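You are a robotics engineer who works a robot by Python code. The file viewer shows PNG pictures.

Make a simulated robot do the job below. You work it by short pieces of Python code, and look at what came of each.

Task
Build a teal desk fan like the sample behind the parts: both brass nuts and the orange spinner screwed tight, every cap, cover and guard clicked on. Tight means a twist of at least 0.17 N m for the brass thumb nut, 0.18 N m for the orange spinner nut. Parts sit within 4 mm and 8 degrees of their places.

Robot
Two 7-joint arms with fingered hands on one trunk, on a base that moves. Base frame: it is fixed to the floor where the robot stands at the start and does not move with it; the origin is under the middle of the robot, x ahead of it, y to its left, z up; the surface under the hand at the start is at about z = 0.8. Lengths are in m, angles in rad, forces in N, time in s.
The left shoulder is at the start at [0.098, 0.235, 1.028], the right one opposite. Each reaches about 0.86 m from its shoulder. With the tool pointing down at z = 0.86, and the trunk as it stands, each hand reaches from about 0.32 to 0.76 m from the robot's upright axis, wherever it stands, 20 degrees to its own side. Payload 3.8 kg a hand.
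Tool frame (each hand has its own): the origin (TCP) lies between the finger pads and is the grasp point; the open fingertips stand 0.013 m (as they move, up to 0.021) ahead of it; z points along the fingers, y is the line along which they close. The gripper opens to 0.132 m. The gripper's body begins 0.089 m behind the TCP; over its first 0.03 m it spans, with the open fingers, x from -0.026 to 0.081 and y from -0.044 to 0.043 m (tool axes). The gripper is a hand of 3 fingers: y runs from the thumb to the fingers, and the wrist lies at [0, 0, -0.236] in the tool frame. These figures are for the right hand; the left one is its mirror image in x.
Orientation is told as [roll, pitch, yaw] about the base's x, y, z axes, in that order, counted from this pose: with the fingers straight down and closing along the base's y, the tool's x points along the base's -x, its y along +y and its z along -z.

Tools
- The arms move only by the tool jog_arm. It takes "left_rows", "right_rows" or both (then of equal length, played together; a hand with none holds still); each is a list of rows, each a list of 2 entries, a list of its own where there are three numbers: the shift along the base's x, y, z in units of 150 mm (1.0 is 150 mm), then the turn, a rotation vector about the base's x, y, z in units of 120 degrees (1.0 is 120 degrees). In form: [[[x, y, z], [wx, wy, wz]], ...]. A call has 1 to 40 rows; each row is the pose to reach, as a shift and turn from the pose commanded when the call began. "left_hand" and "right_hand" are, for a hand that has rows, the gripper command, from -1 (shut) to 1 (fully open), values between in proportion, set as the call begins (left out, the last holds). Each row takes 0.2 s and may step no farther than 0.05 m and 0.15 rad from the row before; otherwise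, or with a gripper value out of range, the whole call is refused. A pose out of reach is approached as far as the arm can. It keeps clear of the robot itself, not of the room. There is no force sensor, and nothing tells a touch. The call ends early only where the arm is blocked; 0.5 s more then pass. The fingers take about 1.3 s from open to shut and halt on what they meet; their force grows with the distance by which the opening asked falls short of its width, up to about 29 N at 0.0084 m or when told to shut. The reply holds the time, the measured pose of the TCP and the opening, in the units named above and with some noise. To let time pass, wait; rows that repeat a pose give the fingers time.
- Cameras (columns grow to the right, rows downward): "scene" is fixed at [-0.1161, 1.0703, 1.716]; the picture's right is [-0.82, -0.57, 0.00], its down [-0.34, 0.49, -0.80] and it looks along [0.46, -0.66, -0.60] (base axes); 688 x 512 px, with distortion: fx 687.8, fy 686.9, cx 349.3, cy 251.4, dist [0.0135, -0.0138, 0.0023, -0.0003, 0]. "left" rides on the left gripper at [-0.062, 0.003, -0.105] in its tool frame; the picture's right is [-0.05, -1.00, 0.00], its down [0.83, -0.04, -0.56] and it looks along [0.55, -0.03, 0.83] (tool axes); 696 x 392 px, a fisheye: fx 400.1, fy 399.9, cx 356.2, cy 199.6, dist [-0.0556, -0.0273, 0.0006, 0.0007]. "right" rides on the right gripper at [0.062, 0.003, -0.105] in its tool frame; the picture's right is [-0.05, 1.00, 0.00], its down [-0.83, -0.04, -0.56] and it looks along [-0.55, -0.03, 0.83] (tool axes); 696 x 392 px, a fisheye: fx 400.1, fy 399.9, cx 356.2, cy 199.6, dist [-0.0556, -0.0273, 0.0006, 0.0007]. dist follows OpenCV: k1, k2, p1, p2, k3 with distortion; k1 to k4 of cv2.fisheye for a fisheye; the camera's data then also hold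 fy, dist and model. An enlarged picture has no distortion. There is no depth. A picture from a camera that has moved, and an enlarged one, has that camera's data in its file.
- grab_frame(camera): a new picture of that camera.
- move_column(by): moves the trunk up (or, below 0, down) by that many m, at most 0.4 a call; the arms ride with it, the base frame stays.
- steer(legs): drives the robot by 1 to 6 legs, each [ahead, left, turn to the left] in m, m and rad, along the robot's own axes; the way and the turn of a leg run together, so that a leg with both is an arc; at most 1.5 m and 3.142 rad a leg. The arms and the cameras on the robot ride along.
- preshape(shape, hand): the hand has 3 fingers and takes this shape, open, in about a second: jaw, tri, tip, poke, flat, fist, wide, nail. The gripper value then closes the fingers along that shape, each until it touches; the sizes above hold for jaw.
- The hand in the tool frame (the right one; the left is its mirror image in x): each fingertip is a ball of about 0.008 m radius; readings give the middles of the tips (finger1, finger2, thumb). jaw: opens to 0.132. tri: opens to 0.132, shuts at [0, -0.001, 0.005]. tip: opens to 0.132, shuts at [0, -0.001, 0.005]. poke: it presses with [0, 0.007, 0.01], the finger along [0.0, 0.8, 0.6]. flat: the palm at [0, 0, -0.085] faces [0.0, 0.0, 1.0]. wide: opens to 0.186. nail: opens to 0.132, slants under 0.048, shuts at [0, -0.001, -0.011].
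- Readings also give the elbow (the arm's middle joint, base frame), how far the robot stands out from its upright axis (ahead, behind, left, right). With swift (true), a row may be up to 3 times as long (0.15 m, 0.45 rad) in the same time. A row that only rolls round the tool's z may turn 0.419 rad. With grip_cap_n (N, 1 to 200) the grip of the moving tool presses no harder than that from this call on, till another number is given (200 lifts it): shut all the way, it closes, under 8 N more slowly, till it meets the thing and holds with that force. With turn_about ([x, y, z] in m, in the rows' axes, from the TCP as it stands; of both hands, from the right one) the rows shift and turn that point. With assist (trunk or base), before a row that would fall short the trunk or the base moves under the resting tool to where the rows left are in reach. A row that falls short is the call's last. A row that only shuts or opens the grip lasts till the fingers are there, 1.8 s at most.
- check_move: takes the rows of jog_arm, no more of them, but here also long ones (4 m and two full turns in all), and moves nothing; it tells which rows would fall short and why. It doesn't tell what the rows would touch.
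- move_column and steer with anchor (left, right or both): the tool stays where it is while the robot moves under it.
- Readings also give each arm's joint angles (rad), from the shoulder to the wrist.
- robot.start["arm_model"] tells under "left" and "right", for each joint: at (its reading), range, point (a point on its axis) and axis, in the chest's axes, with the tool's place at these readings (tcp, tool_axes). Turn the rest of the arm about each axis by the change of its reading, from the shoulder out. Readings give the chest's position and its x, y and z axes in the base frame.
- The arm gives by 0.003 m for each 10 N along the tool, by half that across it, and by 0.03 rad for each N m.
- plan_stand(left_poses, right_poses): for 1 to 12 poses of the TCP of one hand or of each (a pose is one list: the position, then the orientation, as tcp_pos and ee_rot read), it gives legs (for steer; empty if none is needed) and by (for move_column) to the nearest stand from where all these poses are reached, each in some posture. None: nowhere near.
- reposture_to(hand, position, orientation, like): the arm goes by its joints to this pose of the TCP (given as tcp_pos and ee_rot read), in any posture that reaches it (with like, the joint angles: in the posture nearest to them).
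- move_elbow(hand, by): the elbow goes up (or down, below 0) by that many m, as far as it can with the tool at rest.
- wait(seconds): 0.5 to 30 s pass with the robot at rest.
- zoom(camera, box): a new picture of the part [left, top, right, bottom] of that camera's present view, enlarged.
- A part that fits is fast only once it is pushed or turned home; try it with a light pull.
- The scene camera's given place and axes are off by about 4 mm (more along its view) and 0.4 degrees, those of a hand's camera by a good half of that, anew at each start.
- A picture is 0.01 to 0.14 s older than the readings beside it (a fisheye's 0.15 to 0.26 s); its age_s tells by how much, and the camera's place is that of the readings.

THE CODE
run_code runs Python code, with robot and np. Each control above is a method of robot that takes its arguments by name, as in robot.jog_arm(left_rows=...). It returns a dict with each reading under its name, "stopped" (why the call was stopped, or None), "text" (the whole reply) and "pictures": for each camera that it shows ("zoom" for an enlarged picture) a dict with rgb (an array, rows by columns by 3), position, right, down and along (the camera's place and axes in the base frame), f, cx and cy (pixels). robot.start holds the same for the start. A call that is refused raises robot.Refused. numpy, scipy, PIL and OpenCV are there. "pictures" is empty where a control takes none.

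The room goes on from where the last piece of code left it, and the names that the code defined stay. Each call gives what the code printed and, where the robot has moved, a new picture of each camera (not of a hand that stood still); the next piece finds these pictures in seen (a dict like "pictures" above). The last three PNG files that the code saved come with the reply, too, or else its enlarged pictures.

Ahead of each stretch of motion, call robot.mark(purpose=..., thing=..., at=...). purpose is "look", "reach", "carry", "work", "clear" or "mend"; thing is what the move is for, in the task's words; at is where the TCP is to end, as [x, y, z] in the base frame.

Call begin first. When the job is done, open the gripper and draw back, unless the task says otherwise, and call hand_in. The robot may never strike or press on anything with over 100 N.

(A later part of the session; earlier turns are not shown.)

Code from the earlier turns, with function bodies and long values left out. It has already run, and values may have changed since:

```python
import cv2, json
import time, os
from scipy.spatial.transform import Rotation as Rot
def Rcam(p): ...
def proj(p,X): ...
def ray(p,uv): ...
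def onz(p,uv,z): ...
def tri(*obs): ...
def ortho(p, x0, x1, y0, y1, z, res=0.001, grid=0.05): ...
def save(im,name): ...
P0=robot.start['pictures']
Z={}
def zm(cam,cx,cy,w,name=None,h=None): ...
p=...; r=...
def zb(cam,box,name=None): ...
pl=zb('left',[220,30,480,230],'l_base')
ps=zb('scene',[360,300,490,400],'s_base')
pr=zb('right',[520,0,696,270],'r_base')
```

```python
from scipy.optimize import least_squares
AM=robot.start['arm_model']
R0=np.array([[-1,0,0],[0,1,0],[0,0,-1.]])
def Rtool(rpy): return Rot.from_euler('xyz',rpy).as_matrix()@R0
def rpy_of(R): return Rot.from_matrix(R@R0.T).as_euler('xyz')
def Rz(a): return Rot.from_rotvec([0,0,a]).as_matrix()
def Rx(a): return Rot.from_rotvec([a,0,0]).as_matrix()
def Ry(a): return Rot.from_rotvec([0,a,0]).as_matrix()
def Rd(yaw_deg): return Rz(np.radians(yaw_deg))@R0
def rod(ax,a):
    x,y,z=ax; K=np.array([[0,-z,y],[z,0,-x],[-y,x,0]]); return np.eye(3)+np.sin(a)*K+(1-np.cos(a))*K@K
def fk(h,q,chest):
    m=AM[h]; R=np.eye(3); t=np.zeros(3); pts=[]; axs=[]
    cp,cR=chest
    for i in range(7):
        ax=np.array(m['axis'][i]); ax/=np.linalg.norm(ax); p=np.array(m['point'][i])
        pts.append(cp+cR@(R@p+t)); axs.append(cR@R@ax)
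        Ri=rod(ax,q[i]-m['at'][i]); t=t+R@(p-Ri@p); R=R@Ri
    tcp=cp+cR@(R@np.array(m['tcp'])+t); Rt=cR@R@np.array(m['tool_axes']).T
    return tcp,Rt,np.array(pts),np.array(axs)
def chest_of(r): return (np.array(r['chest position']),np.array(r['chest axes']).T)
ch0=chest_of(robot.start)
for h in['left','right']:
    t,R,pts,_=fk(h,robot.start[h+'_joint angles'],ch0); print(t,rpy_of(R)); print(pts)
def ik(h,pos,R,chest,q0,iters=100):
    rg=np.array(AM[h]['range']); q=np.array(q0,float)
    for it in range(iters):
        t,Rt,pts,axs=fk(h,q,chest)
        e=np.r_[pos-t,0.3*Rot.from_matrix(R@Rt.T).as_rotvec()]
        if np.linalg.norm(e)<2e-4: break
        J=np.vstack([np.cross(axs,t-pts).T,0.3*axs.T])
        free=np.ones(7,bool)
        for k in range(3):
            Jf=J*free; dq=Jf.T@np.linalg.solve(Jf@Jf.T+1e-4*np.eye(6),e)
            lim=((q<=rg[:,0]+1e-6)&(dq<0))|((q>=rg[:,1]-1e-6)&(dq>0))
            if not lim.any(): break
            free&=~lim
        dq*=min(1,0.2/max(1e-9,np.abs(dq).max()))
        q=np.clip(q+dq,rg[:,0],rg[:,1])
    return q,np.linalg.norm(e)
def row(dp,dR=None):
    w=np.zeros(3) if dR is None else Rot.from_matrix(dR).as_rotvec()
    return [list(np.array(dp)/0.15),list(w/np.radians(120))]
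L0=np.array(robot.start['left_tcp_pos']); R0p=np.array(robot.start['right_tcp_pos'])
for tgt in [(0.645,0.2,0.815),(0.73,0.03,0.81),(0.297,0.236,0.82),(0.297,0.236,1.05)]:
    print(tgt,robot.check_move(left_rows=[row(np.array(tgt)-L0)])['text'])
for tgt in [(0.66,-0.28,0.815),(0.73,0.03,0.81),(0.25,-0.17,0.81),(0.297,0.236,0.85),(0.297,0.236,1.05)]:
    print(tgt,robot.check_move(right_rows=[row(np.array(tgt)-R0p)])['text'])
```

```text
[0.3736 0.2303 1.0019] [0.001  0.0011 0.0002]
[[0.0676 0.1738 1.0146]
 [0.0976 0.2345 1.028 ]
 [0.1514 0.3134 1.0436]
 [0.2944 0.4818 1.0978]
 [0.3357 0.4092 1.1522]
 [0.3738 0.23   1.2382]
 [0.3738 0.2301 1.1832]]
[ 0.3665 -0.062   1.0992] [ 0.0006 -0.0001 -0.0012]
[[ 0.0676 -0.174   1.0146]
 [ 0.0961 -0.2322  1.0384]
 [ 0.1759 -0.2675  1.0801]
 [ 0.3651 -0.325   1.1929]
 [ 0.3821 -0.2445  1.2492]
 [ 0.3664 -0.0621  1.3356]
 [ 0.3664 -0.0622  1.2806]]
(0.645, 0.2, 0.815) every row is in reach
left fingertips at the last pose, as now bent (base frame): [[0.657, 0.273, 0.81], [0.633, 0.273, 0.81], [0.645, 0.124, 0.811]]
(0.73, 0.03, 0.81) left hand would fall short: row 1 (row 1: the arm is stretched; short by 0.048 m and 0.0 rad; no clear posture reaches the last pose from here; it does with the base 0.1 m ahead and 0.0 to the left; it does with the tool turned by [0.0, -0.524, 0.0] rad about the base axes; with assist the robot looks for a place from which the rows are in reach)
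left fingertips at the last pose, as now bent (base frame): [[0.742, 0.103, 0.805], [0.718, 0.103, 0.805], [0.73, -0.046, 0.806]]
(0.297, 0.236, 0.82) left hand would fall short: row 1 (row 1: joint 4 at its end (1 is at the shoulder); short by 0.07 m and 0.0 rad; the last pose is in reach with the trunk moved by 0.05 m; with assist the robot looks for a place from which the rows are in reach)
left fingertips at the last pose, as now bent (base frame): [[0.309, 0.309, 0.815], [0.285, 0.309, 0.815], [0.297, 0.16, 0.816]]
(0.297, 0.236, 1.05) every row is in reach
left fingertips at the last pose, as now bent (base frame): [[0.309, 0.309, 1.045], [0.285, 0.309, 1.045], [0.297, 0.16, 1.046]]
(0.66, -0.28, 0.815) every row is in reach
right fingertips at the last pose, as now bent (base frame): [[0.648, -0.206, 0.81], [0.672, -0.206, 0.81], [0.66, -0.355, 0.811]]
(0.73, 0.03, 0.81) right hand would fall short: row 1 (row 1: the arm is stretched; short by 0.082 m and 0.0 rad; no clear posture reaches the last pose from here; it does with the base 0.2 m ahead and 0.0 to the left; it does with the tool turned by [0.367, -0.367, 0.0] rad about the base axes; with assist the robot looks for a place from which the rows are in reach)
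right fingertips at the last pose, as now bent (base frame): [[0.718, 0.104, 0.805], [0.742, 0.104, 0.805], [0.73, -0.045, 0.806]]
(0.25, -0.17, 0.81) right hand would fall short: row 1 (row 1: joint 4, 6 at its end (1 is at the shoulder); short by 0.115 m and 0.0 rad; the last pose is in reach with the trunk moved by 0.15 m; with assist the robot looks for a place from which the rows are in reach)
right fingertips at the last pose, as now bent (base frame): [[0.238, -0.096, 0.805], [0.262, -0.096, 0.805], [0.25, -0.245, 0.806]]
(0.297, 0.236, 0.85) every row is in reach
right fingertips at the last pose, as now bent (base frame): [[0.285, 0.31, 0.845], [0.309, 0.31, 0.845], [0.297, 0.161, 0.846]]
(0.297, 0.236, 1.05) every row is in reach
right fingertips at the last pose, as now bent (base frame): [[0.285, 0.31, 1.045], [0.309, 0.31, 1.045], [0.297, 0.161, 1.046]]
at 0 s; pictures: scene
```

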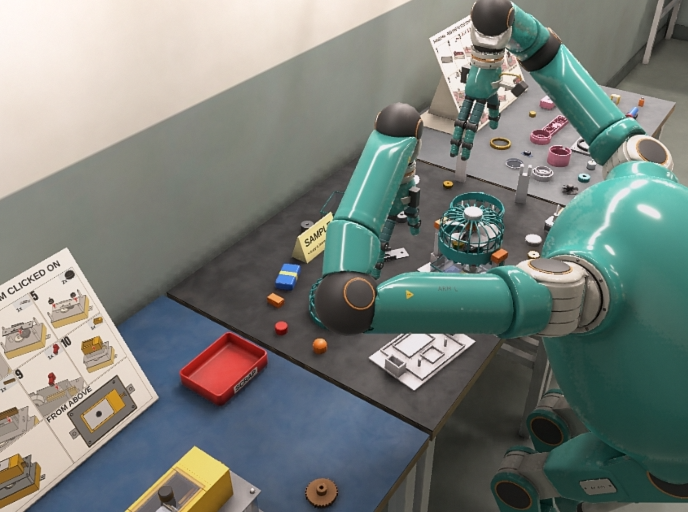

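```python
p=zm('right',452,245,110,'r_sw'); print(p['f'])
p=zm('scene',318,232,100,'s_sign')
pl=Z['l_base']
def toB(X,c=np.array([0.296,0.2355]),yaw=np.radians(-10.8)):
    return (Rz(-yaw)[:2,:2]@(np.array(X)[:2]-c))
for n,uv,z in [('c1',(106,160),0.805),('c2',(636,294),0.805),('c3',(77,468),0.805),('c4',(525,562),0.805),('pk1',(286,403),0.81),('pk2',(384,421),0.81),('pk3',(271,477),0.81),('pk4',(362,495),0.81),('bt1',(259,246),0.81),('bt2',(480,299),0.81),('bt3',(237,369),0.81),('bt4',(442,415),0.81),('rim1',(185,202),0.81),('rim2',(559,294),0.81),('rim3',(146,484),0.81),('rim4',(463,550),0.81)]:
    X=onz(pl,uv,z); print(n,X,toB(X))
print('sample badge top',tri((Z['s_sample'],(365,127)),(zb('right',[330,0,560,190],'r_samp'),(348,139))))
```

```text
2254.5
c1 [0.3693 0.3091 0.805 ] [0.0582 0.086 ]
c2 [0.3362 0.1399 0.805 ] [ 0.0574 -0.0864]
c3 [0.2611 0.3306 0.805 ] [-0.0521  0.0869]
c4 [0.2275 0.1607 0.805 ] [-0.0533 -0.0863]
pk1 [0.2935 0.254  0.81  ] [-0.0059  0.0177]
pk2 [0.2883 0.2198 0.81  ] [-0.0046 -0.0169]
pk3 [0.2638 0.2593 0.81  ] [-0.0361  0.0173]
pk4 [0.2579 0.226  0.81  ] [-0.0357 -0.0165]
bt1 [0.3471 0.2626 0.81  ] [0.0451 0.0362]
bt2 [0.3336 0.1915 0.81  ] [ 0.0452 -0.0362]
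bt3 [0.3053 0.2705 0.81  ] [0.0026 0.0362]
bt4 [0.2917 0.1998 0.81  ] [ 0.0024 -0.0359]
rim1 [0.3594 0.285  0.81  ] [0.053  0.0605]
rim2 [0.3366 0.1662 0.81  ] [ 0.0528 -0.0604]
rim3 [0.2586 0.3047 0.81  ] [-0.0497  0.061 ]
rim4 [0.2354 0.1863 0.81  ] [-0.0504 -0.0596]
sample badge top (array([ 0.3267, -0.0009,  0.9747]), array([0.0001, 0.0001]))
at 0 s; pictures: 038_zoom.png, 039_zoom.png, 040_zoom.png
```

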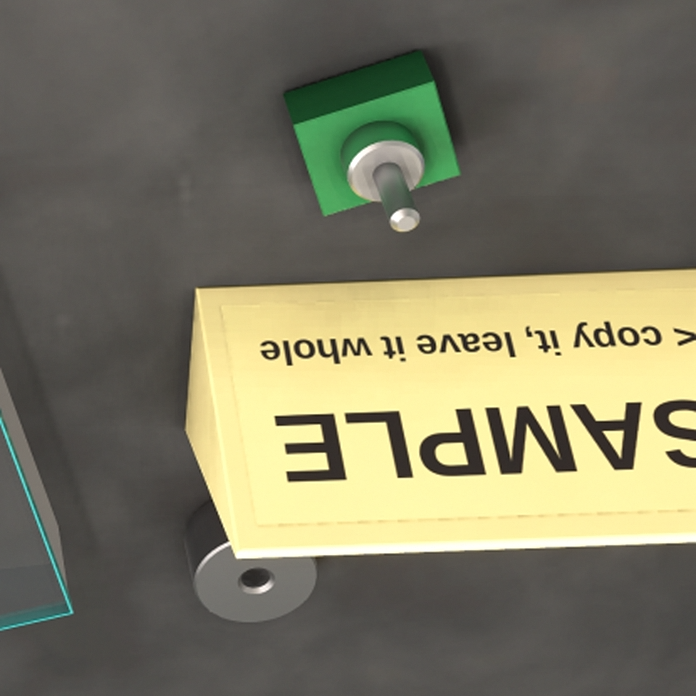

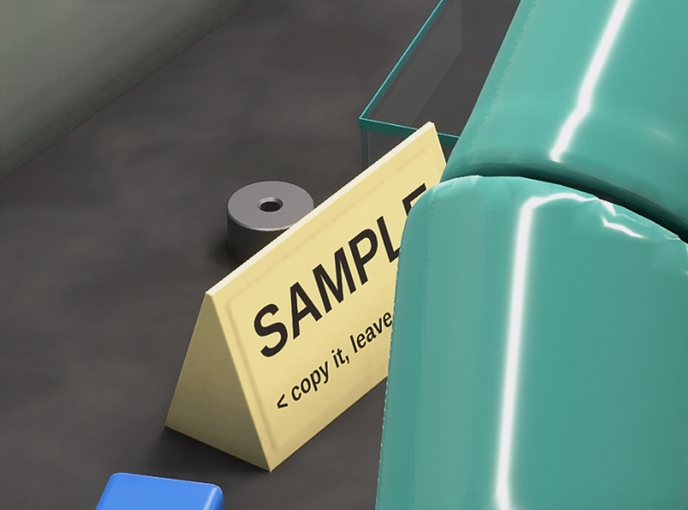

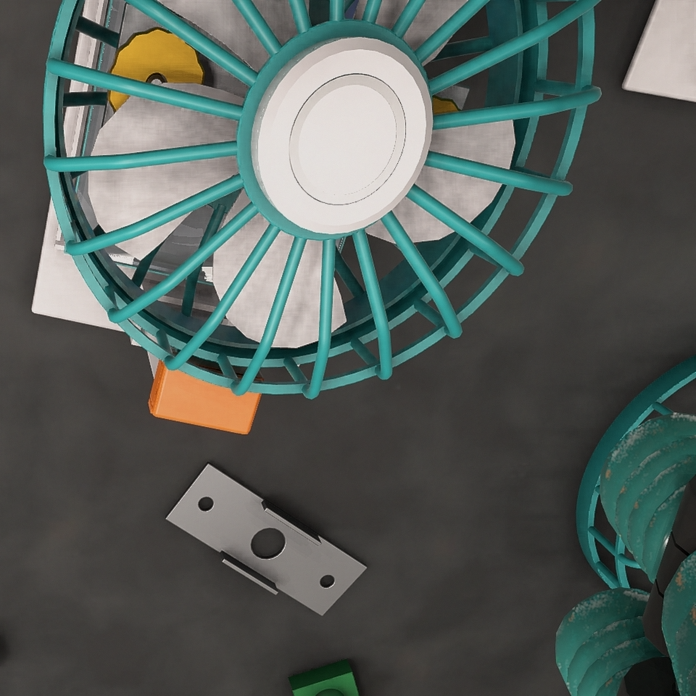

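```python
p=Z['r_sw']; s=Z['s_sign']
def height(p,uv_bot,uv_top,z0=0.8):
    B=onz(p,uv_bot,z0); d=ray(p,uv_top); o=np.array(p['position'])
    t=np.dot(B[:2]-o[:2],d[:2])/np.dot(d[:2],d[:2]); return B,(o+t*d)
print(height(p,(285,92),(294,124)),height(p,(423,50),(434,81)))
C=np.array([onz(p,uv,0.811) for uv in[(294,124),(434,81),(459,175),(324,215)]]); print(C,C.mean(0),np.linalg.norm(C-np.roll(C,1,0),axis=1))
e=C[1]-C[0]+C[2]-C[3]; print('yaw',np.degrees(np.arctan2(e[1],e[0])))
def zat(p,uv,xy):
    d=ray(p,uv); o=np.array(p['position']); t=np.dot(np.array(xy)[:2]-o[:2],d[:2])/np.dot(d[:2],d[:2]); return o+t*d
print('shaft top',zat(p,(404,218),C.mean(0)),'collar',zat(p,(386,172),C.mean(0)))
print('w2',tri((p,(256,579)),(s,(270,205))))
print('ridge',tri((p,(238,555)),(s,(431,123))), 'sign base',onz(p,(196,288),0.8),onz(p,(186,432),0.8),onz(s,(270,471),0.8),onz(s,(165,427),0.8))
print('w2 dia',np.linalg.norm(onz(p,(194,578),0.815)-onz(p,(316,578),0.815)),onz(p,(256,579),0.815))
pc=Z['r_cover']; print('cover',height(pc,(480,69),(488,144)),height(pc,(84,175),(70,253)))
C=np.array([onz(pc,uv,0.83) for uv in[(70,253),(488,144),(621,502),(247,588)]]); print(C,C.mean(0),np.linalg.norm(C-np.roll(C,1,0),axis=1),onz(pc,(264,403),0.83))
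print(tri((pc,(621,502)),(s,(360,118))))
```

```text
(array([0.5867, 0.039 , 0.8   ]), array([0.5868, 0.0387, 0.8119])) (array([0.5774, 0.0679, 0.8   ]), array([0.5776, 0.0674, 0.8115]))
[[0.5875 0.0389 0.811 ]
 [0.578  0.0676 0.811 ]
 [0.6031 0.0758 0.811 ]
 [0.6125 0.0473 0.811 ]] [0.5953 0.0574 0.811 ] [0.0264 0.0303 0.0265 0.0299]
yaw 108.30762975916568
shaft top [0.5953 0.0574 0.8352] collar [0.5953 0.0574 0.8191]
w2 (array([0.7166, 0.0383, 0.8166]), array([0.0022, 0.0022]))
ridge (array([0.6593, 0.0223, 0.863 ]), array([0.0023, 0.0023])) sign base [0.6408 0.0225 0.8   ] [0.6858 0.0224 0.8   ] [0.6364 0.1421 0.8   ] [0.6789 0.1428 0.8   ]
w2 dia 0.02996970550842726 [0.7215 0.0389 0.815 ]
cover (array([ 0.6032, -0.0391,  0.8   ]), array([ 0.6032, -0.0391,  0.8276])) (array([ 0.629, -0.133,  0.8  ]), array([ 0.6289, -0.1336,  0.8279]))
[[ 0.6271 -0.1332  0.83  ]
 [ 0.6013 -0.0392  0.83  ]
 [ 0.7144 -0.0081  0.83  ]
 [ 0.7403 -0.1018  0.83  ]] [ 0.6708 -0.0706  0.83  ] [0.1175 0.0975 0.1173 0.0972] [ 0.676 -0.093  0.83 ]
(array([ 0.7121, -0.008 ,  0.829 ]), array([0.0023, 0.0023]))
at 0 s; pictures: none, as the robot has not moved
```

```python
def pose6(p,R): return list(map(float,p))+list(map(float,rpy_of(R)))
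def ps(L=None,R=None):
    kw={}
    if L: kw['left_poses']=[pose6(*a) for a in L]
    if R: kw['right_poses']=[pose6(*a) for a in R]
    r=robot.plan_stand(**kw); return r['text']
pocket=((0.276,0.24,0.812),Rd(-100)); 
print(ps(L=[pocket]))
for x in [0.6,0.63,0.66,0.69,0.72]:
    print(x,ps(L=[pocket,((x,0.235,0.81),Rd(0))]))
print(ps(R=[((0.245,-0.17,0.808),Rd(0))]))
for x in [0.55,0.6,0.63,0.66]:
    print(x,ps(R=[((0.245,-0.17,0.808),Rd(0)),((x,-0.235,0.81),Rd(0))]))
```

```text
legs: []
by: 0.1
0.6 legs: []
by: 0.1
0.63 legs: [[0.0, -0.075, 0.0], [0.0, 0.0, -1.047]]
by: 0.0
0.66 legs: [[0.0, -0.075, 0.0], [0.0, 0.0, -1.047]]
by: 0.0
0.69 legs: [[0.075, -0.075, 0.0], [0.0, 0.0, -1.047]]
by: 0.1
0.72 legs: [[0.075, -0.075, 0.0], [0.0, 0.0, -1.047]]
by: 0.1
legs: [[-0.075, 0.0, 0.0]]
by: 0.0
0.55 legs: []
by: -0.2
0.6 legs: []
by: -0.2
0.63 legs: []
by: -0.2
0.66 legs: []
by: -0.2
at 0 s; pictures: scene
```

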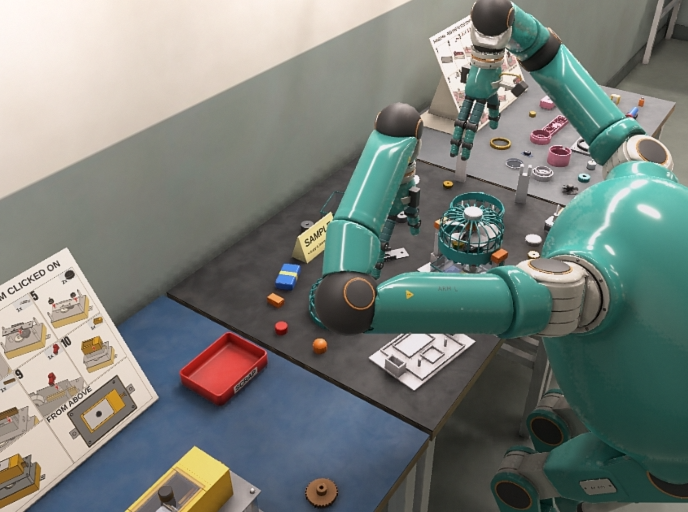

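```python
from scipy.spatial.transform import Slerp
import pickle
CMD={'left':(np.array([0.3737,0.2304,1.002]),Rd(0)),'right':(np.array([0.3667,-0.062,1.0993]),Rd(0))}
LAST=robot.start; LOG=[]
def meas(h,r=None):
    r=r or LAST; return np.array(r[h+'_tcp_pos']),Rtool(r[h+'_ee_rot'])
def gval(w): return float(np.clip(w/0.066-1,-1,1))
def dense(p0,Ra,wps,blend=0.04):
    # wps: list of (pos,R); rotation steps are taken the short way between neighbours
    P=[np.array(p0)]+[np.array(w[0],float) for w in wps]; Rs=[Ra]+[w[1] for w in wps]
    sl=Slerp(np.arange(len(P)),Rot.from_matrix(Rs))
    Ls=[max(np.linalg.norm(P[i+1]-P[i]),1e-6) for i in range(len(P)-1)]
    pts=[];us=[]
    def lin(u):
        i=min(int(u),len(P)-2); return P[i]+(P[i+1]-P[i])*(u-i)
    u=0
    for i in range(1,len(P)):
        if i<len(P)-1:
            b=blend[i-1] if np.ndim(blend) else blend
            a=min(b/Ls[i-1],0.5 if i>1 else 0.9); c=min(b/Ls[i],0.5 if i<len(P)-2 else 0.9)
            for t in np.linspace(u,i-a,60,endpoint=False): pts.append(lin(t)); us.append(t)
            A,B,C=lin(i-a),P[i],lin(i+c)
            for t in np.linspace(0,1,40,endpoint=False):
                pts.append((1-t)**2*A+2*t*(1-t)*B+t*t*C); us.append((1-t)**2*(i-a)+2*t*(1-t)*i+t*t*(i+c))
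            u=i+c
        else:
            for t in np.linspace(u,i,61): pts.append(lin(t)); us.append(t)
    return np.array(pts),np.array(us),sl
def cost(pts,us,sl,v,w):
    rr=sl(us); d=np.linalg.norm(np.diff(pts,axis=0),axis=1)/v; a=(rr[1:]*rr[:-1].inv()).magnitude()/w
    return np.r_[0,np.cumsum(np.maximum(d,a)+1e-9)]
def prof(n,ramp=2.0):
    k=np.arange(n)+0.5; vv=np.minimum(1,np.minimum(k,n-k)/ramp); return np.cumsum(vv)/vv.sum(),vv.sum()
def plan(left=None,right=None,v=0.042,w=0.135,blend=0.04,nmin=1):
    D={}
    for h,wp in(('left',left),('right',right)):
        if wp is not None:
            d=dense(*CMD[h],wp,blend[h] if isinstance(blend,dict) else blend); D[h]=d+(cost(*d,v,w),)
    tot=max(d[3][-1] for d in D.values()); n=nmin
    while prof(n)[1]*(1 if n>2 else 2)<tot: n+=1
    s=prof(n)[0]; out={}
    for h,(pts,us,sl,c) in D.items():
        ss=s*c[-1]; out[h]=[(np.array([np.interp(x,c,pts[:,k]) for k in range(3)]),sl(min(np.interp(x,c,us),us[-1])).as_matrix()) for x in ss]
    return out
def rows_of(h,poses):
    p0,Ra=CMD[h]; return [row(p-p0,R@Ra.T) for p,R in poses]
def report(r,hs=('left','right')):
    print('t',r['t'],'stopped',r['stopped'])
    for h in hs:
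        p,R=meas(h,r); e=Rot.from_matrix(R@CMD[h][1].T).as_rotvec()
        print(' ',h,p,'err mm',np.round((p-CMD[h][0])*1000,1),'rpy',np.round(np.degrees(r[h+'_ee_rot']),1),'rerr',np.round(e,3),'w',r[h+'_width'],'elbow',r[h+'_elbow'])
        print('     q',r[h+'_joint angles'],'tips',r[h+'_fingertips'])
def run(pl,lw=None,rw=None,cap=None,quiet=False,**kw):
    global LAST
    n=len(next(iter(pl.values())))
    for i0 in range(0,n,40):
        a=dict(kw)
        for h in pl: a[h+'_rows']=rows_of(h,pl[h][i0:i0+40])
        if lw is not None: a['left_hand']=gval(lw)
        if rw is not None: a['right_hand']=gval(rw)
        if cap is not None: a['grip_cap_n']=cap
        r=robot.jog_arm(**a); LAST=r
        for h in pl: CMD[h]=pl[h][i0:i0+40][-1]
        LOG.append(({k:v for k,v in r.items() if k!='pictures'},dict(CMD)))
        if r['stopped']: print('STOPPED',r['text']); break
    if not quiet: report(r,list(pl))
    return r
def go(left=None,right=None,lw=None,rw=None,cap=None,v=0.042,w=0.135,blend=0.04,nmin=1,quiet=False,**kw):
    return run(plan(left,right,v,w,blend,nmin),lw,rw,cap,quiet,**kw)
def chk(left=None,right=None,**k):
    pl=plan(left,right,**k); a={h+'_rows':rows_of(h,pl[h][:40]) for h in pl}
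    print(len(next(iter(pl.values()))),'rows:',robot.check_move(**a)['text'])
def Rtilt(yaw_deg,tilt_deg): return Rz(np.radians(yaw_deg))@Ry(-np.radians(tilt_deg))@R0   # fingers point forward along yaw
W2=np.array([0.7215,0.039,0.8]); W1=onz(zb('right',[270,160,550,320],'r_mid'),(104,239),0.815); print(W1)
for t in [8,10,12]:
    RL=Rtilt(-10,t); print(t,RL[:,2]); g=W2+[0,0,0.012]-RL[:,2]*0.008
    chk(left=[(g-RL[:,2]*0.09,RL),(g,RL)])
```

```text
[ 0.559  -0.1236  0.815 ]
8 [ 0.1371 -0.0242 -0.9903]
14 rows: every row is in reach
left fingertips at the last pose, as now bent (base frame): [[0.746, 0.11, 0.817], [0.723, 0.114, 0.813], [0.708, -0.035, 0.816]]
10 [ 0.171  -0.0302 -0.9848]
14 rows: every row is in reach
left fingertips at the last pose, as now bent (base frame): [[0.746, 0.11, 0.817], [0.723, 0.114, 0.813], [0.708, -0.035, 0.816]]
12 [ 0.2048 -0.0361 -0.9781]
14 rows: every row is in reach
left fingertips at the last pose, as now bent (base frame): [[0.746, 0.11, 0.817], [0.723, 0.114, 0.812], [0.708, -0.035, 0.816]]
at 0 s; pictures: scene, 053_zoom.png
```

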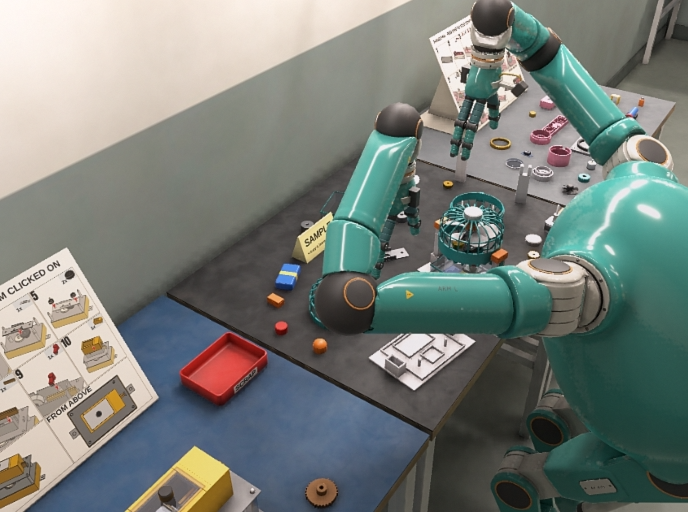

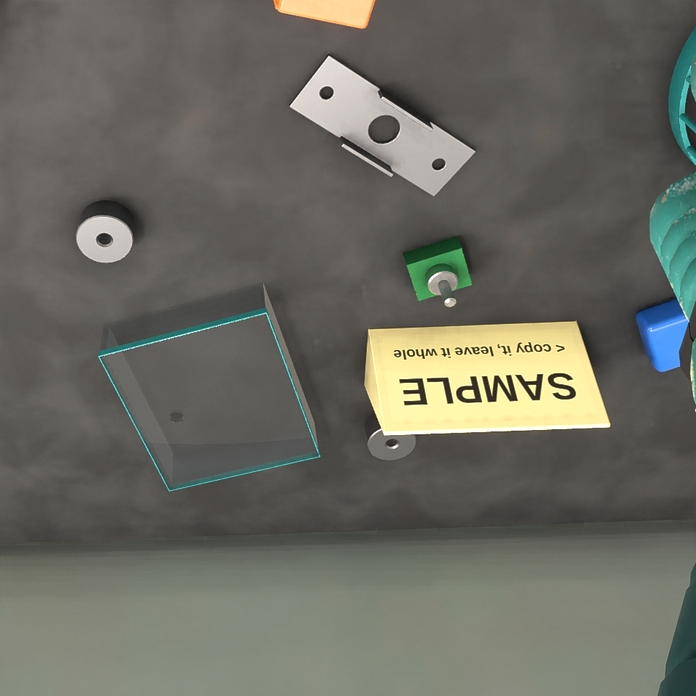

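```python
CUR={}
def cam(c):
    CUR[c]=robot.grab_frame(camera=c)['pictures'][c]; return CUR[c]
def zw(c,X,size,name=None,fresh=True):
    # zoom on world point X, field about `size` m wide
    p=cam(c) if fresh or c not in CUR else CUR[c]
    uv=proj(p,X)[0]; d=np.linalg.norm(np.array(X)-p['position']); w=int(np.clip(p['f']*size/d,24,390))
    q=zm(c,uv[0],uv[1],w,name); q['cam']=c; return q
for k,v in Z.items(): v['cam']={'l':'left','r':'right','s':'scene'}[k[0]]
t0=time.time()
zw('right',[0.51,0.02,0.8],0.14,'r0_strap'); zw('right',[0.41,-0.235,0.82],0.2,'r0_rg'); zw('right',W1,0.08,'r0_w1'); zw('left',[0.49,0.0,0.8],0.1,'l0_strap')
print(time.time()-t0)
RL=Rtilt(-10,9); gL=W2+[0,0,0.012]-RL[:,2]*0.008
RR=Rd(15); W1[2]=0.8
robot.mark(purpose='reach',thing='the two grey base weights',at=list(gL))
r=go(left=[((0.62,0.09,0.95),Rtilt(-7,6)),(gL-RL[:,2]*0.085,RL)],right=[((0.48,-0.11,1.04),Rd(8)),(W1+[0,0,0.09],RR)],lw=0.046,rw=0.046,blend=0.08)
save(cam('scene')['rgb'][150:400,250:600],'a.png')
```

```text
10.617402791976929
t 2.9 stopped None
  left [0.7093 0.0388 0.9034] err mm [ 2.1 -2.7 -0.5] rpy [  0.2  -8.8 -10.1] rerr [ 0.005  0.003 -0.001] w 0.0463 elbow [0.4137, 0.1851, 1.0881]
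     q [2.253, 0.429, -1.269, 0.524, -1.611, 1.595, -1.161] tips [[-0.0125, 0.0306, 0.0054], [0.0123, 0.0296, 0.0051], [0.0004, -0.0321, 0.0045]]
  right [ 0.5591 -0.1244  0.8887] err mm [ 0.1 -0.8 -1.3] rpy [ 0.  -0.2 14.9] rerr [ 0.001 -0.003 -0.002] w 0.0473 elbow [0.3827, -0.366, 1.1012]
     q [2.173, 1.009, -1.337, 1.564, 1.768, -1.635, -0.784] tips [[0.0119, 0.0305, 0.0045], [-0.0121, 0.0311, 0.0054], [-0.001, -0.0313, 0.0044]]
at 3 s; pictures: scene, right, left, a.png
```

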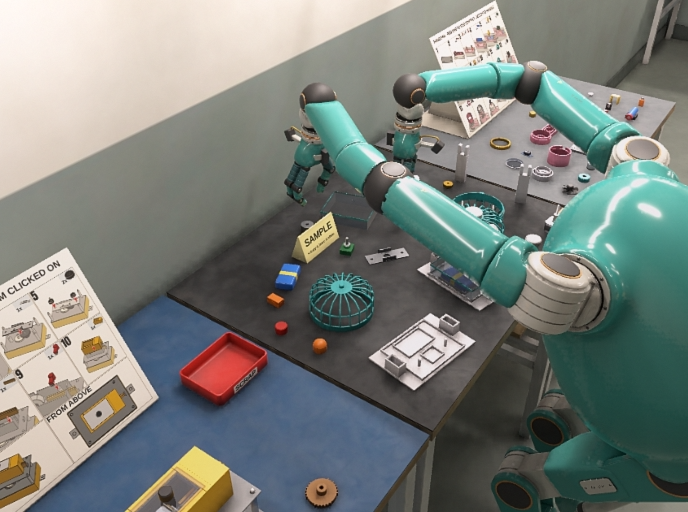

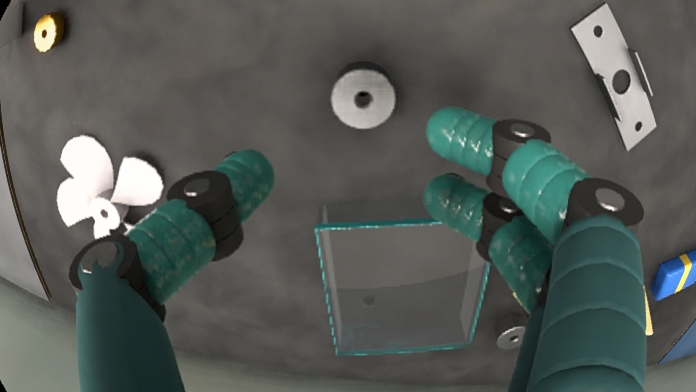

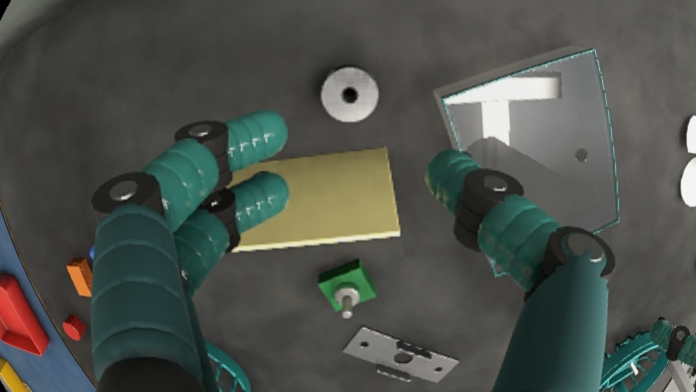

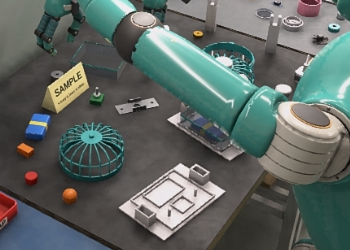

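```python
zw('scene',[0.70,0.04,0.94],0.28,'s1_hand')
zw('left',[0.69,0.0,0.81],0.16,'l1_a')
zw('left',[0.56,0.04,0.81],0.16,'l1_b')
print(CUR['left']['position'],LAST['chest position'],LAST['chest axes'])
t,R,pts,_=fk('left',LAST['left_joint angles'],chest_of(LAST)); print(t,rpy_of(R))
for h in ['left','right']:
  for r,pp in [(robot.start,P0),(LAST,LAST['pictures'])]:
    p,R=meas(h,r); t,Rf,_,_=fk(h,r[h+'_joint angles'],chest_of(r))
    print(h,R.T@(pp[h]['position']-p),Rf.T@(pp[h]['position']-t),Rot.from_matrix(R.T@Rcam(pp[h]).T).as_rotvec(),Rot.from_matrix(Rf.T@Rcam(pp[h]).T).as_rotvec())
print(CUR['left']['position'],LAST['pictures']['left']['position'])
```

```text
[0.7545 0.0341 1.0156] [0.0503, -0.0006, 1.0275] [[0.8594, 0.0, -0.5113], [0.0, 1.0, 0.0], [0.5113, 0.0, 0.8594]]
[0.7087 0.0382 0.9027] [ 0.004  -0.1527 -0.1777]
left [-0.0632  0.0033 -0.1045] [-0.0633  0.0037 -0.1051] [-0.4509  0.4781 -1.5705] [-0.4502  0.4769 -1.5696]
Traceback (most recent call last):
  File "code16", line 10, in <module>
    print(h,R.T@(pp[h]['position']-p),Rf.T@(pp[h]['position']-t),Rot.from_matrix(R.T@Rcam(pp[h]).T).as_rotvec(),Rot.from_matrix(Rf.T@Rcam(pp[h]).T).as_rotvec())
                 ~~^^^
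KeyError: 'left'
at 3 s; pictures: 070_zoom.png, 072_zoom.png, 074_zoom.png
```

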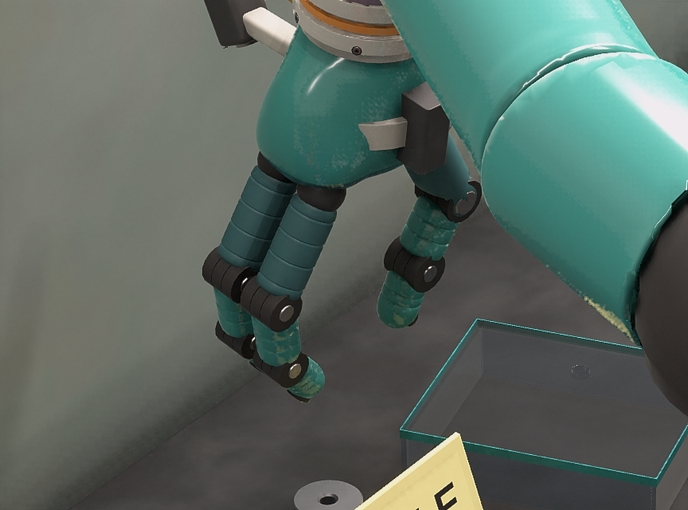

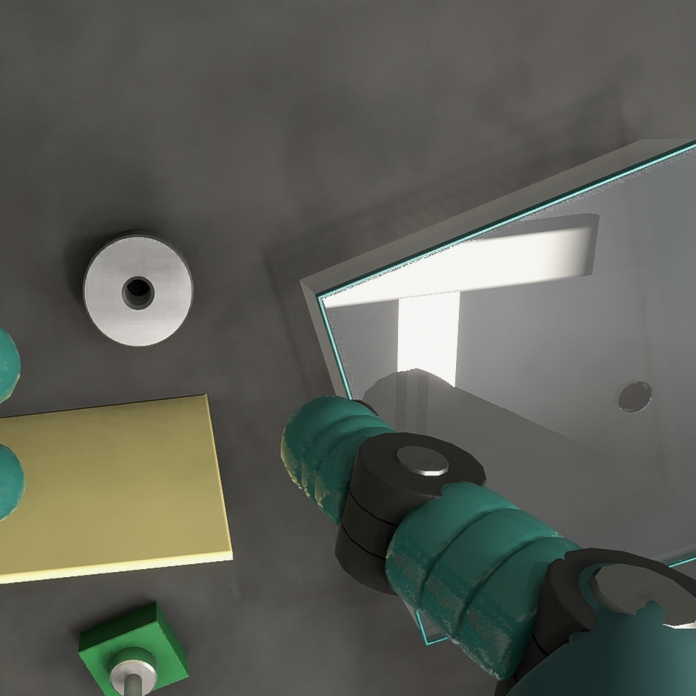

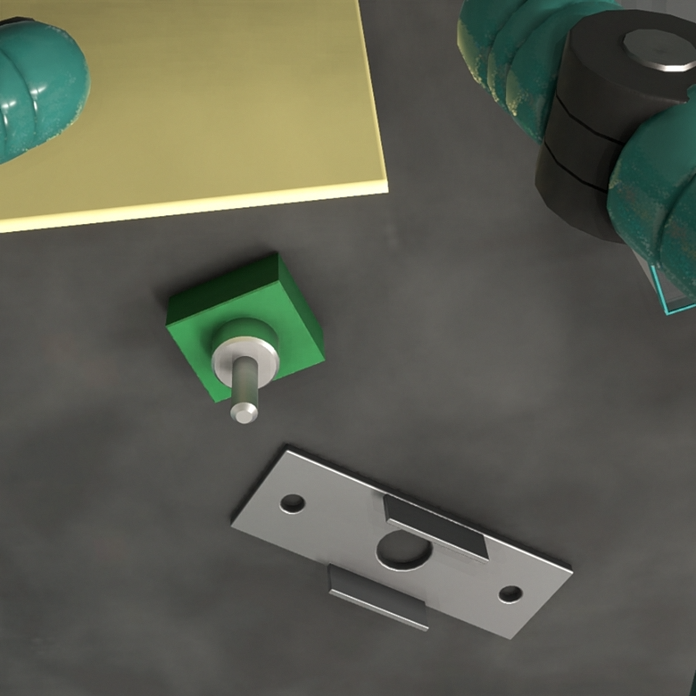

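```python
print(LAST['pictures'].keys())
s=Z['s1_hand']; p,R=meas('left')
print('cam in scene zoom',proj(s,[CUR['left']['position'],p,p+R@[0,0,-0.138],p+R@[0.062,0,-0.105]]))
def onplane(pc,uv,n,pt):
    d=ray(pc,uv); o=np.array(pc['position']); return o+d*np.dot(np.array(pt)-o,n)/np.dot(d,n)
pc=CUR['left']
for n,uv,x in [('thDIP',(492,181),-0.0105),('thPIP',(588,245),-0.012),('fDIP',(201,128),-0.0225),('fPIP',(123,190),-0.024)]:
    print(n,R.T@(onplane(pc,uv,R[:,0],p+R[:,0]*x)-p))
for n,uv in [('f2DIP',(294,370)),('f2PIP',(285,313))]:
    print(n,R.T@(onplane(s,uv,R[:,0],p+R[:,0]*0.023)-p))
for h in ['left','right']:
    pp=cam(h); p,R=meas(h); t,Rf,_,_=fk(h,LAST[h+'_joint angles'],chest_of(LAST))
    print(h,R.T@(pp['position']-p),Rf.T@(pp['position']-t),Rot.from_matrix(R.T@Rcam(pp).T).as_rotvec(),Rot.from_matrix(Rf.T@Rcam(pp).T).as_rotvec())
    p,R=meas(h,robot.start); pp=P0[h]; print('  start',R.T@(pp['position']-p),Rot.from_matrix(R.T@Rcam(pp).T).as_rotvec())
zw('right',[0.6,-0.1,0.81],0.16,'r1_a'); zw('right',[0.52,0.02,0.81],0.16,'r1_b'); zw('scene',[0.56,-0.125,0.98],0.3,'s1_rh')
```

```text
dict_keys([])
cam in scene zoom [[237.7979  47.3806]
 [330.8068 326.3986]
 [355.9784  44.253 ]
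 [458.8301 190.8014]]
thDIP [-0.0105 -0.036  -0.0146]
thPIP [-0.012  -0.0529 -0.0436]
fDIP [-0.0225  0.0414 -0.015 ]
fPIP [-0.024   0.0472 -0.0474]
f2DIP [ 0.023   0.042  -0.0121]
f2PIP [ 0.023   0.0495 -0.0444]
left [-0.0619  0.0037 -0.104 ] [-0.0624  0.0044 -0.1046] [-0.4525  0.4751 -1.5737] [-0.4521  0.4751 -1.5754]
  start [-0.0632  0.0033 -0.1045] [-0.4509  0.4781 -1.5705]
right [ 0.0636  0.0029 -0.1066] [ 0.063   0.0039 -0.1055] [-0.4499 -0.4769  1.5708] [-0.4507 -0.4767  1.5717]
  start [ 0.0635  0.0024 -0.1058] [-0.4544 -0.4751  1.5725]
at 3 s; pictures: 078_zoom.png, 080_zoom.png, 082_zoom.png
```

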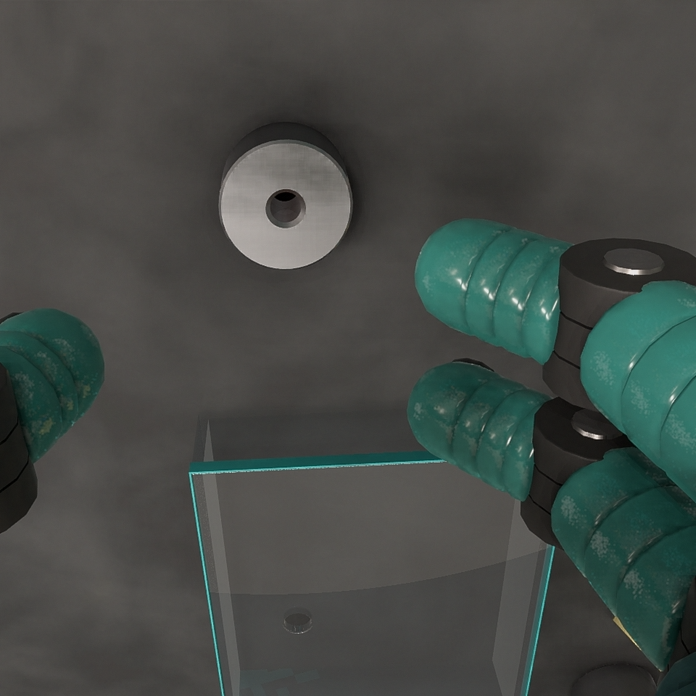

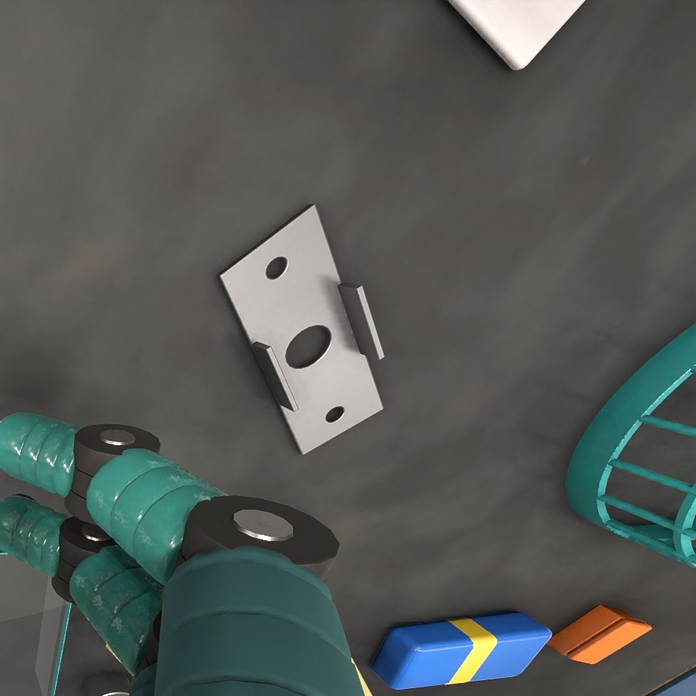

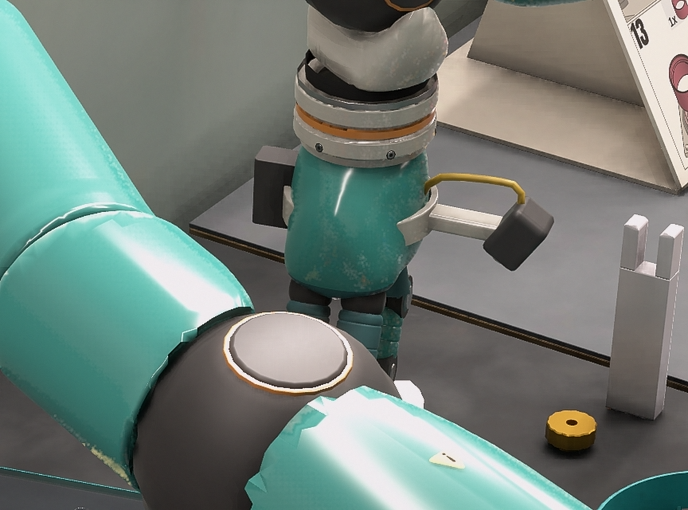

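```python
for k,v in Z.items(): v['cam']={'l':'left','r':'right','s':'scene'}[k[0]]
OBS={}
def ob(view,**pts):
    for k,uv in pts.items(): OBS.setdefault(k,{})[view]=uv
ob('r_mid',stA=(330,54),stB=(290,106),stC=(435,195),stD=(476,151),sth1=(326,93),sth2=(438,164),w1=(104,239))
ob('r_samp',stA=(208,462),stB=(166,518),stC=(323,615),stD=(367,567),sth1=(205,504),sth2=(327,581),badge=(348,139))
ob('l1_b',stC=(287,450),stD=(231,525),stB=(573,572),stA=(511,639),sth2=(292,503),sth1=(510,594),s4=(279,279),s3=(166,324),s2=(216,402),s1=(325,359),sh=(244,412),k2=(667,315))
ob('r1_b',stA=(314,205),stB=(219,276),stC=(302,454),stD=(383,408),sth1=(276,267),sth2=(335,414))
ob('l_s2',stA=(237,141),stB=(350,38),sth1=(278,61))
ob('r_sw',s1=(294,124),s2=(434,81),s3=(459,175),s4=(324,215),sh=(404,218),w2=(256,579))
ob('l1_a',w2=(138,292),k3=(317,295),k2=(427,645),kh=(635,396))
ob('s_sign',w2=(270,205),k3=(360,118))
ob('r1_a',w1=(286,207),k1=(189,472),kh=(297,620))
ob('r_cover',k1=(70,253),k2=(488,144),k3=(621,502),kh=(264,401))
ob('s1_hand',k3=(401,431),k4=(478,320),kh=(581,371),w2=(327,499)); ob('r_cover',k4=(247,588))
ob('s_sample',badge=(365,127))
ob('l_base',pegL=(220,443),pegR=(426,489),rim1=(185,202),rim2=(559,294),rim3=(146,484),rim4=(463,550),pk3=(271,477),pk4=(362,495),bt3=(237,369),bt4=(442,415))
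ob('r_base',pegL=(385,85),pegR=(256,58),pk3=(354,41),pk4=(296,29),bt3=(334,138),bt4=(217,118))
ob('s_base',pegL=(316,300),pegR=(449,198),rim1=(114,251),rim3=(330,401),rim4=(550,228),pk3=(383,318),pk4=(445,270),bt3=(266,289),bt4=(397,191))
DEL={c:np.zeros(6) for c in['left','right','scene']}
def cor(p,d=None):
    d=DEL[p['cam']] if d is None else d
    R=Rcam(p); q=dict(p); q['position']=np.array(p['position'])+R.T@d[:3]
    Rn=(R.T@Rot.from_rotvec(d[3:]).as_matrix()).T; q['right'],q['down'],q['along']=Rn
    return q
PT={}; PLANES=[]
def BA(show=True):
    names=[k for k in OBS if len(OBS[k])>1]; cs=['left','right','scene']
    X0=np.array([tri(*[(cor(Z[v]),uv) for v,uv in OBS[k].items()])[0] for k in names])
    sig={'left':[.002]*3+[.0035]*3,'right':[.002]*3+[.0035]*3,'scene':[.004,.004,.008]+[.007]*3}
    views=sorted({v for k in names for v in OBS[k]})
    idx={v:[(i,OBS[k][v]) for i,k in enumerate(names) if v in OBS[k]] for v in views}
    def f(x,det=False):
        X=x[18:].reshape(-1,3); res=[]; D={}
        for v in views:
            q=cor(Z[v],x[6*cs.index(Z[v]['cam']):][:6]); ii=[i for i,_ in idx[v]]
            e=proj(q,X[ii])-np.array([uv for _,uv in idx[v]]); res.append(e.ravel()/1.0); D[v]={names[i]:np.round(a,1) for i,a in zip(ii,e)}
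        for j,c in enumerate(cs): res.append(x[6*j:6*j+6]/np.array(sig[c]))
        for pl in PLANES:
            zz=X[[names.index(k) for k in pl if k in names],2]; res.append((zz-zz.mean())/0.0002)
        return D if det else np.concatenate(res)
    s=least_squares(f,np.r_[np.concatenate([DEL[c] for c in cs]),X0.ravel()],x_scale=0.001,loss='soft_l1',f_scale=1.5)
    cov=np.linalg.inv(s.jac.T@s.jac); sd=np.sqrt(np.diag(cov))
    for j,c in enumerate(cs):
        DEL[c]=s.x[6*j:6*j+6]; print(c,np.round(DEL[c]*1000,2),'sd',np.round(sd[6*j:6*j+6]*1000,2))
    for k,X in zip(names,s.x[18:].reshape(-1,3)): PT[k]=X
    D=f(s.x,True)
    print('rms',{v:round(float(np.sqrt(np.mean(np.square(list(D[v].values()))))),1) for v in D})
    print('big',[(v,k,e) for v in D for k,e in D[v].items() if np.abs(e).max()>3])
    if show:
        for k in names: print(k,PT[k],end='; ')
PLANES=[['stA','stB','stC','stD','sth1','sth2'],['s1','s2','s3','s4'],['k1','k2','k3','k4','kh'],['w1','w2'],['pegL','pegR'],['rim1','rim3','rim4']]
BA()
```

```text
left [ 1.32  2.07 -3.69  0.97 -0.47 -5.3 ] sd [1.19 1.59 1.85 1.89 2.26 0.93]
right [ 0.37 -0.44  6.45 -0.26  2.62 -5.85] sd [1.1  1.49 2.04 1.07 1.3  1.68]
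scene [ 3.29  3.79 -7.18  2.25 -4.37 -2.07] sd [3.01 3.46 3.06 2.16 1.87 1.97]
rms {'l1_a': 0.7, 'l1_b': 0.4, 'l_base': 0.6, 'l_s2': 0.4, 'r1_a': 0.3, 'r1_b': 0.6, 'r_base': 0.8, 'r_cover': 0.8, 'r_mid': 0.7, 'r_samp': 0.5, 'r_sw': 0.3, 's1_hand': 0.9, 's_base': 0.5, 's_sample': 0.2, 's_sign': 0.5}
big []
stA [ 0.4687 -0.0054  0.8012]; stB [ 0.4943 -0.0239  0.8012]; stC [0.549  0.0522 0.8013]; stD [0.5238 0.0706 0.8013]; sth1 [ 0.4879 -0.006   0.8014]; sth2 [0.5302 0.0527 0.8013]; w1 [ 0.5596 -0.1209  0.8143]; badge [ 0.3291 -0.0019  0.9735]; s4 [0.6105 0.0474 0.8114]; s3 [0.601  0.0754 0.8114]; s2 [0.5761 0.0671 0.8115]; s1 [0.586  0.0389 0.8113]; sh [0.5931 0.0572 0.8355]; k2 [ 0.6021 -0.0376  0.827 ]; w2 [0.7192 0.0401 0.8143]; k3 [ 0.7149 -0.0059  0.8267]; kh [ 0.6776 -0.0906  0.8265]; k1 [ 0.629  -0.1308  0.8268]; k4 [ 0.741  -0.099   0.8268]; pegL [0.2806 0.2752 0.8206]; pegR [0.2665 0.2022 0.8206]; rim1 [0.3586 0.2854 0.8096]; rim3 [0.2565 0.3049 0.8097]; rim4 [0.2333 0.1844 0.8097]; pk3 [0.2612 0.2588 0.8091]; pk4 [0.2548 0.2251 0.8092]; bt3 [0.3032 0.2704 0.809 ]; bt4 [0.2898 0.1985 0.809 ];
at 3 s; pictures: none, as the robot has not moved
```

```python
MNT={'left':(np.array([-0.0628,0.0037,-0.1050]),Rot.from_rotvec([-0.4514,0.4765,-1.5725]).as_matrix()),
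     'right':(np.array([0.0628,0.0037,-0.1050]),Rot.from_rotvec([-0.4514,-0.4765,1.5725]).as_matrix())}
def toolof(p):
    t,Rm=MNT[p['cam']]; R=Rcam(p).T@Rm.T; return np.array(p['position'])-R@t,R
def draw(im,p,X,col=(255,0,0),closed=False,sc=1,th=1):
    uv=proj(p,X); uv=(uv+0.5)*sc-0.5
    if np.abs(uv).max()>1e4: return
    cv2.polylines(im,[np.round(uv*16).astype(np.int32)],closed,col,th,cv2.LINE_AA,4)
def circ(c,r,R=np.eye(3),n=48):
    a=np.linspace(0,2*np.pi,n); return np.array(c)+(np.stack([np.cos(a),np.sin(a),0*a],1)*r)@R.T
def sphere(im,p,c,r,col=(255,0,0),sc=1):
    d=np.array(c)-p['position']; d/=np.linalg.norm(d); a=np.cross(d,[1,0.1,0]); a/=np.linalg.norm(a); draw(im,p,circ(c,r,np.stack([a,np.cross(d,a),d],1)),col,sc=sc)
ims=[]
for h in['left','right']:
    p,R=meas(h); q=zw(h,p+R@[0,0,0.005],0.1,h[0]+'1_tips'); t,R=toolof(q); print(h,t,rpy_of(R),t-CMD[h][0])
    im=q['rgb'].copy()
    for tip in [(0.012,0.0305,0.005),(-0.012,0.0305,0.005),(0,-0.0315,0.0045)]: sphere(im,cor(q),t+R@np.array(tip),0.008)
    save(im,h+'.png')
ims=[]
for h in['left','right']:
    q=dict(P0[h]); q['cam']=h; Z[h[0]+'0_full']=q; t,R=toolof(q); print(h,t,rpy_of(R)); im=cv2.resize(q['rgb'],None,fx=2,fy=2,interpolation=cv2.INTER_CUBIC)
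    for tip in [(0.012,0.0743,0.005),(-0.012,0.0743,0.005),(0,-0.0753,0.004)]: sphere(im,cor(q),t+R@np.array(tip),0.008,sc=2)
    ims.append(im[180:520])
save(np.vstack(ims),'a.png')
```

```text
left [0.7086 0.0391 0.9022] [ 0.0057 -0.1533 -0.1754] [ 0.0015 -0.0025 -0.0016]
right [ 0.5585 -0.1255  0.8903] [-0.0017 -0.0024  0.2613] [-0.0005 -0.0019  0.0003]
left [0.3741 0.2303 1.0019] [-0.0008  0.0008 -0.0024]
right [ 0.3666 -0.0627  1.1003] [ 0.0027 -0.0011 -0.0004]
at 3 s; pictures: left.png, right.png, a.png
```

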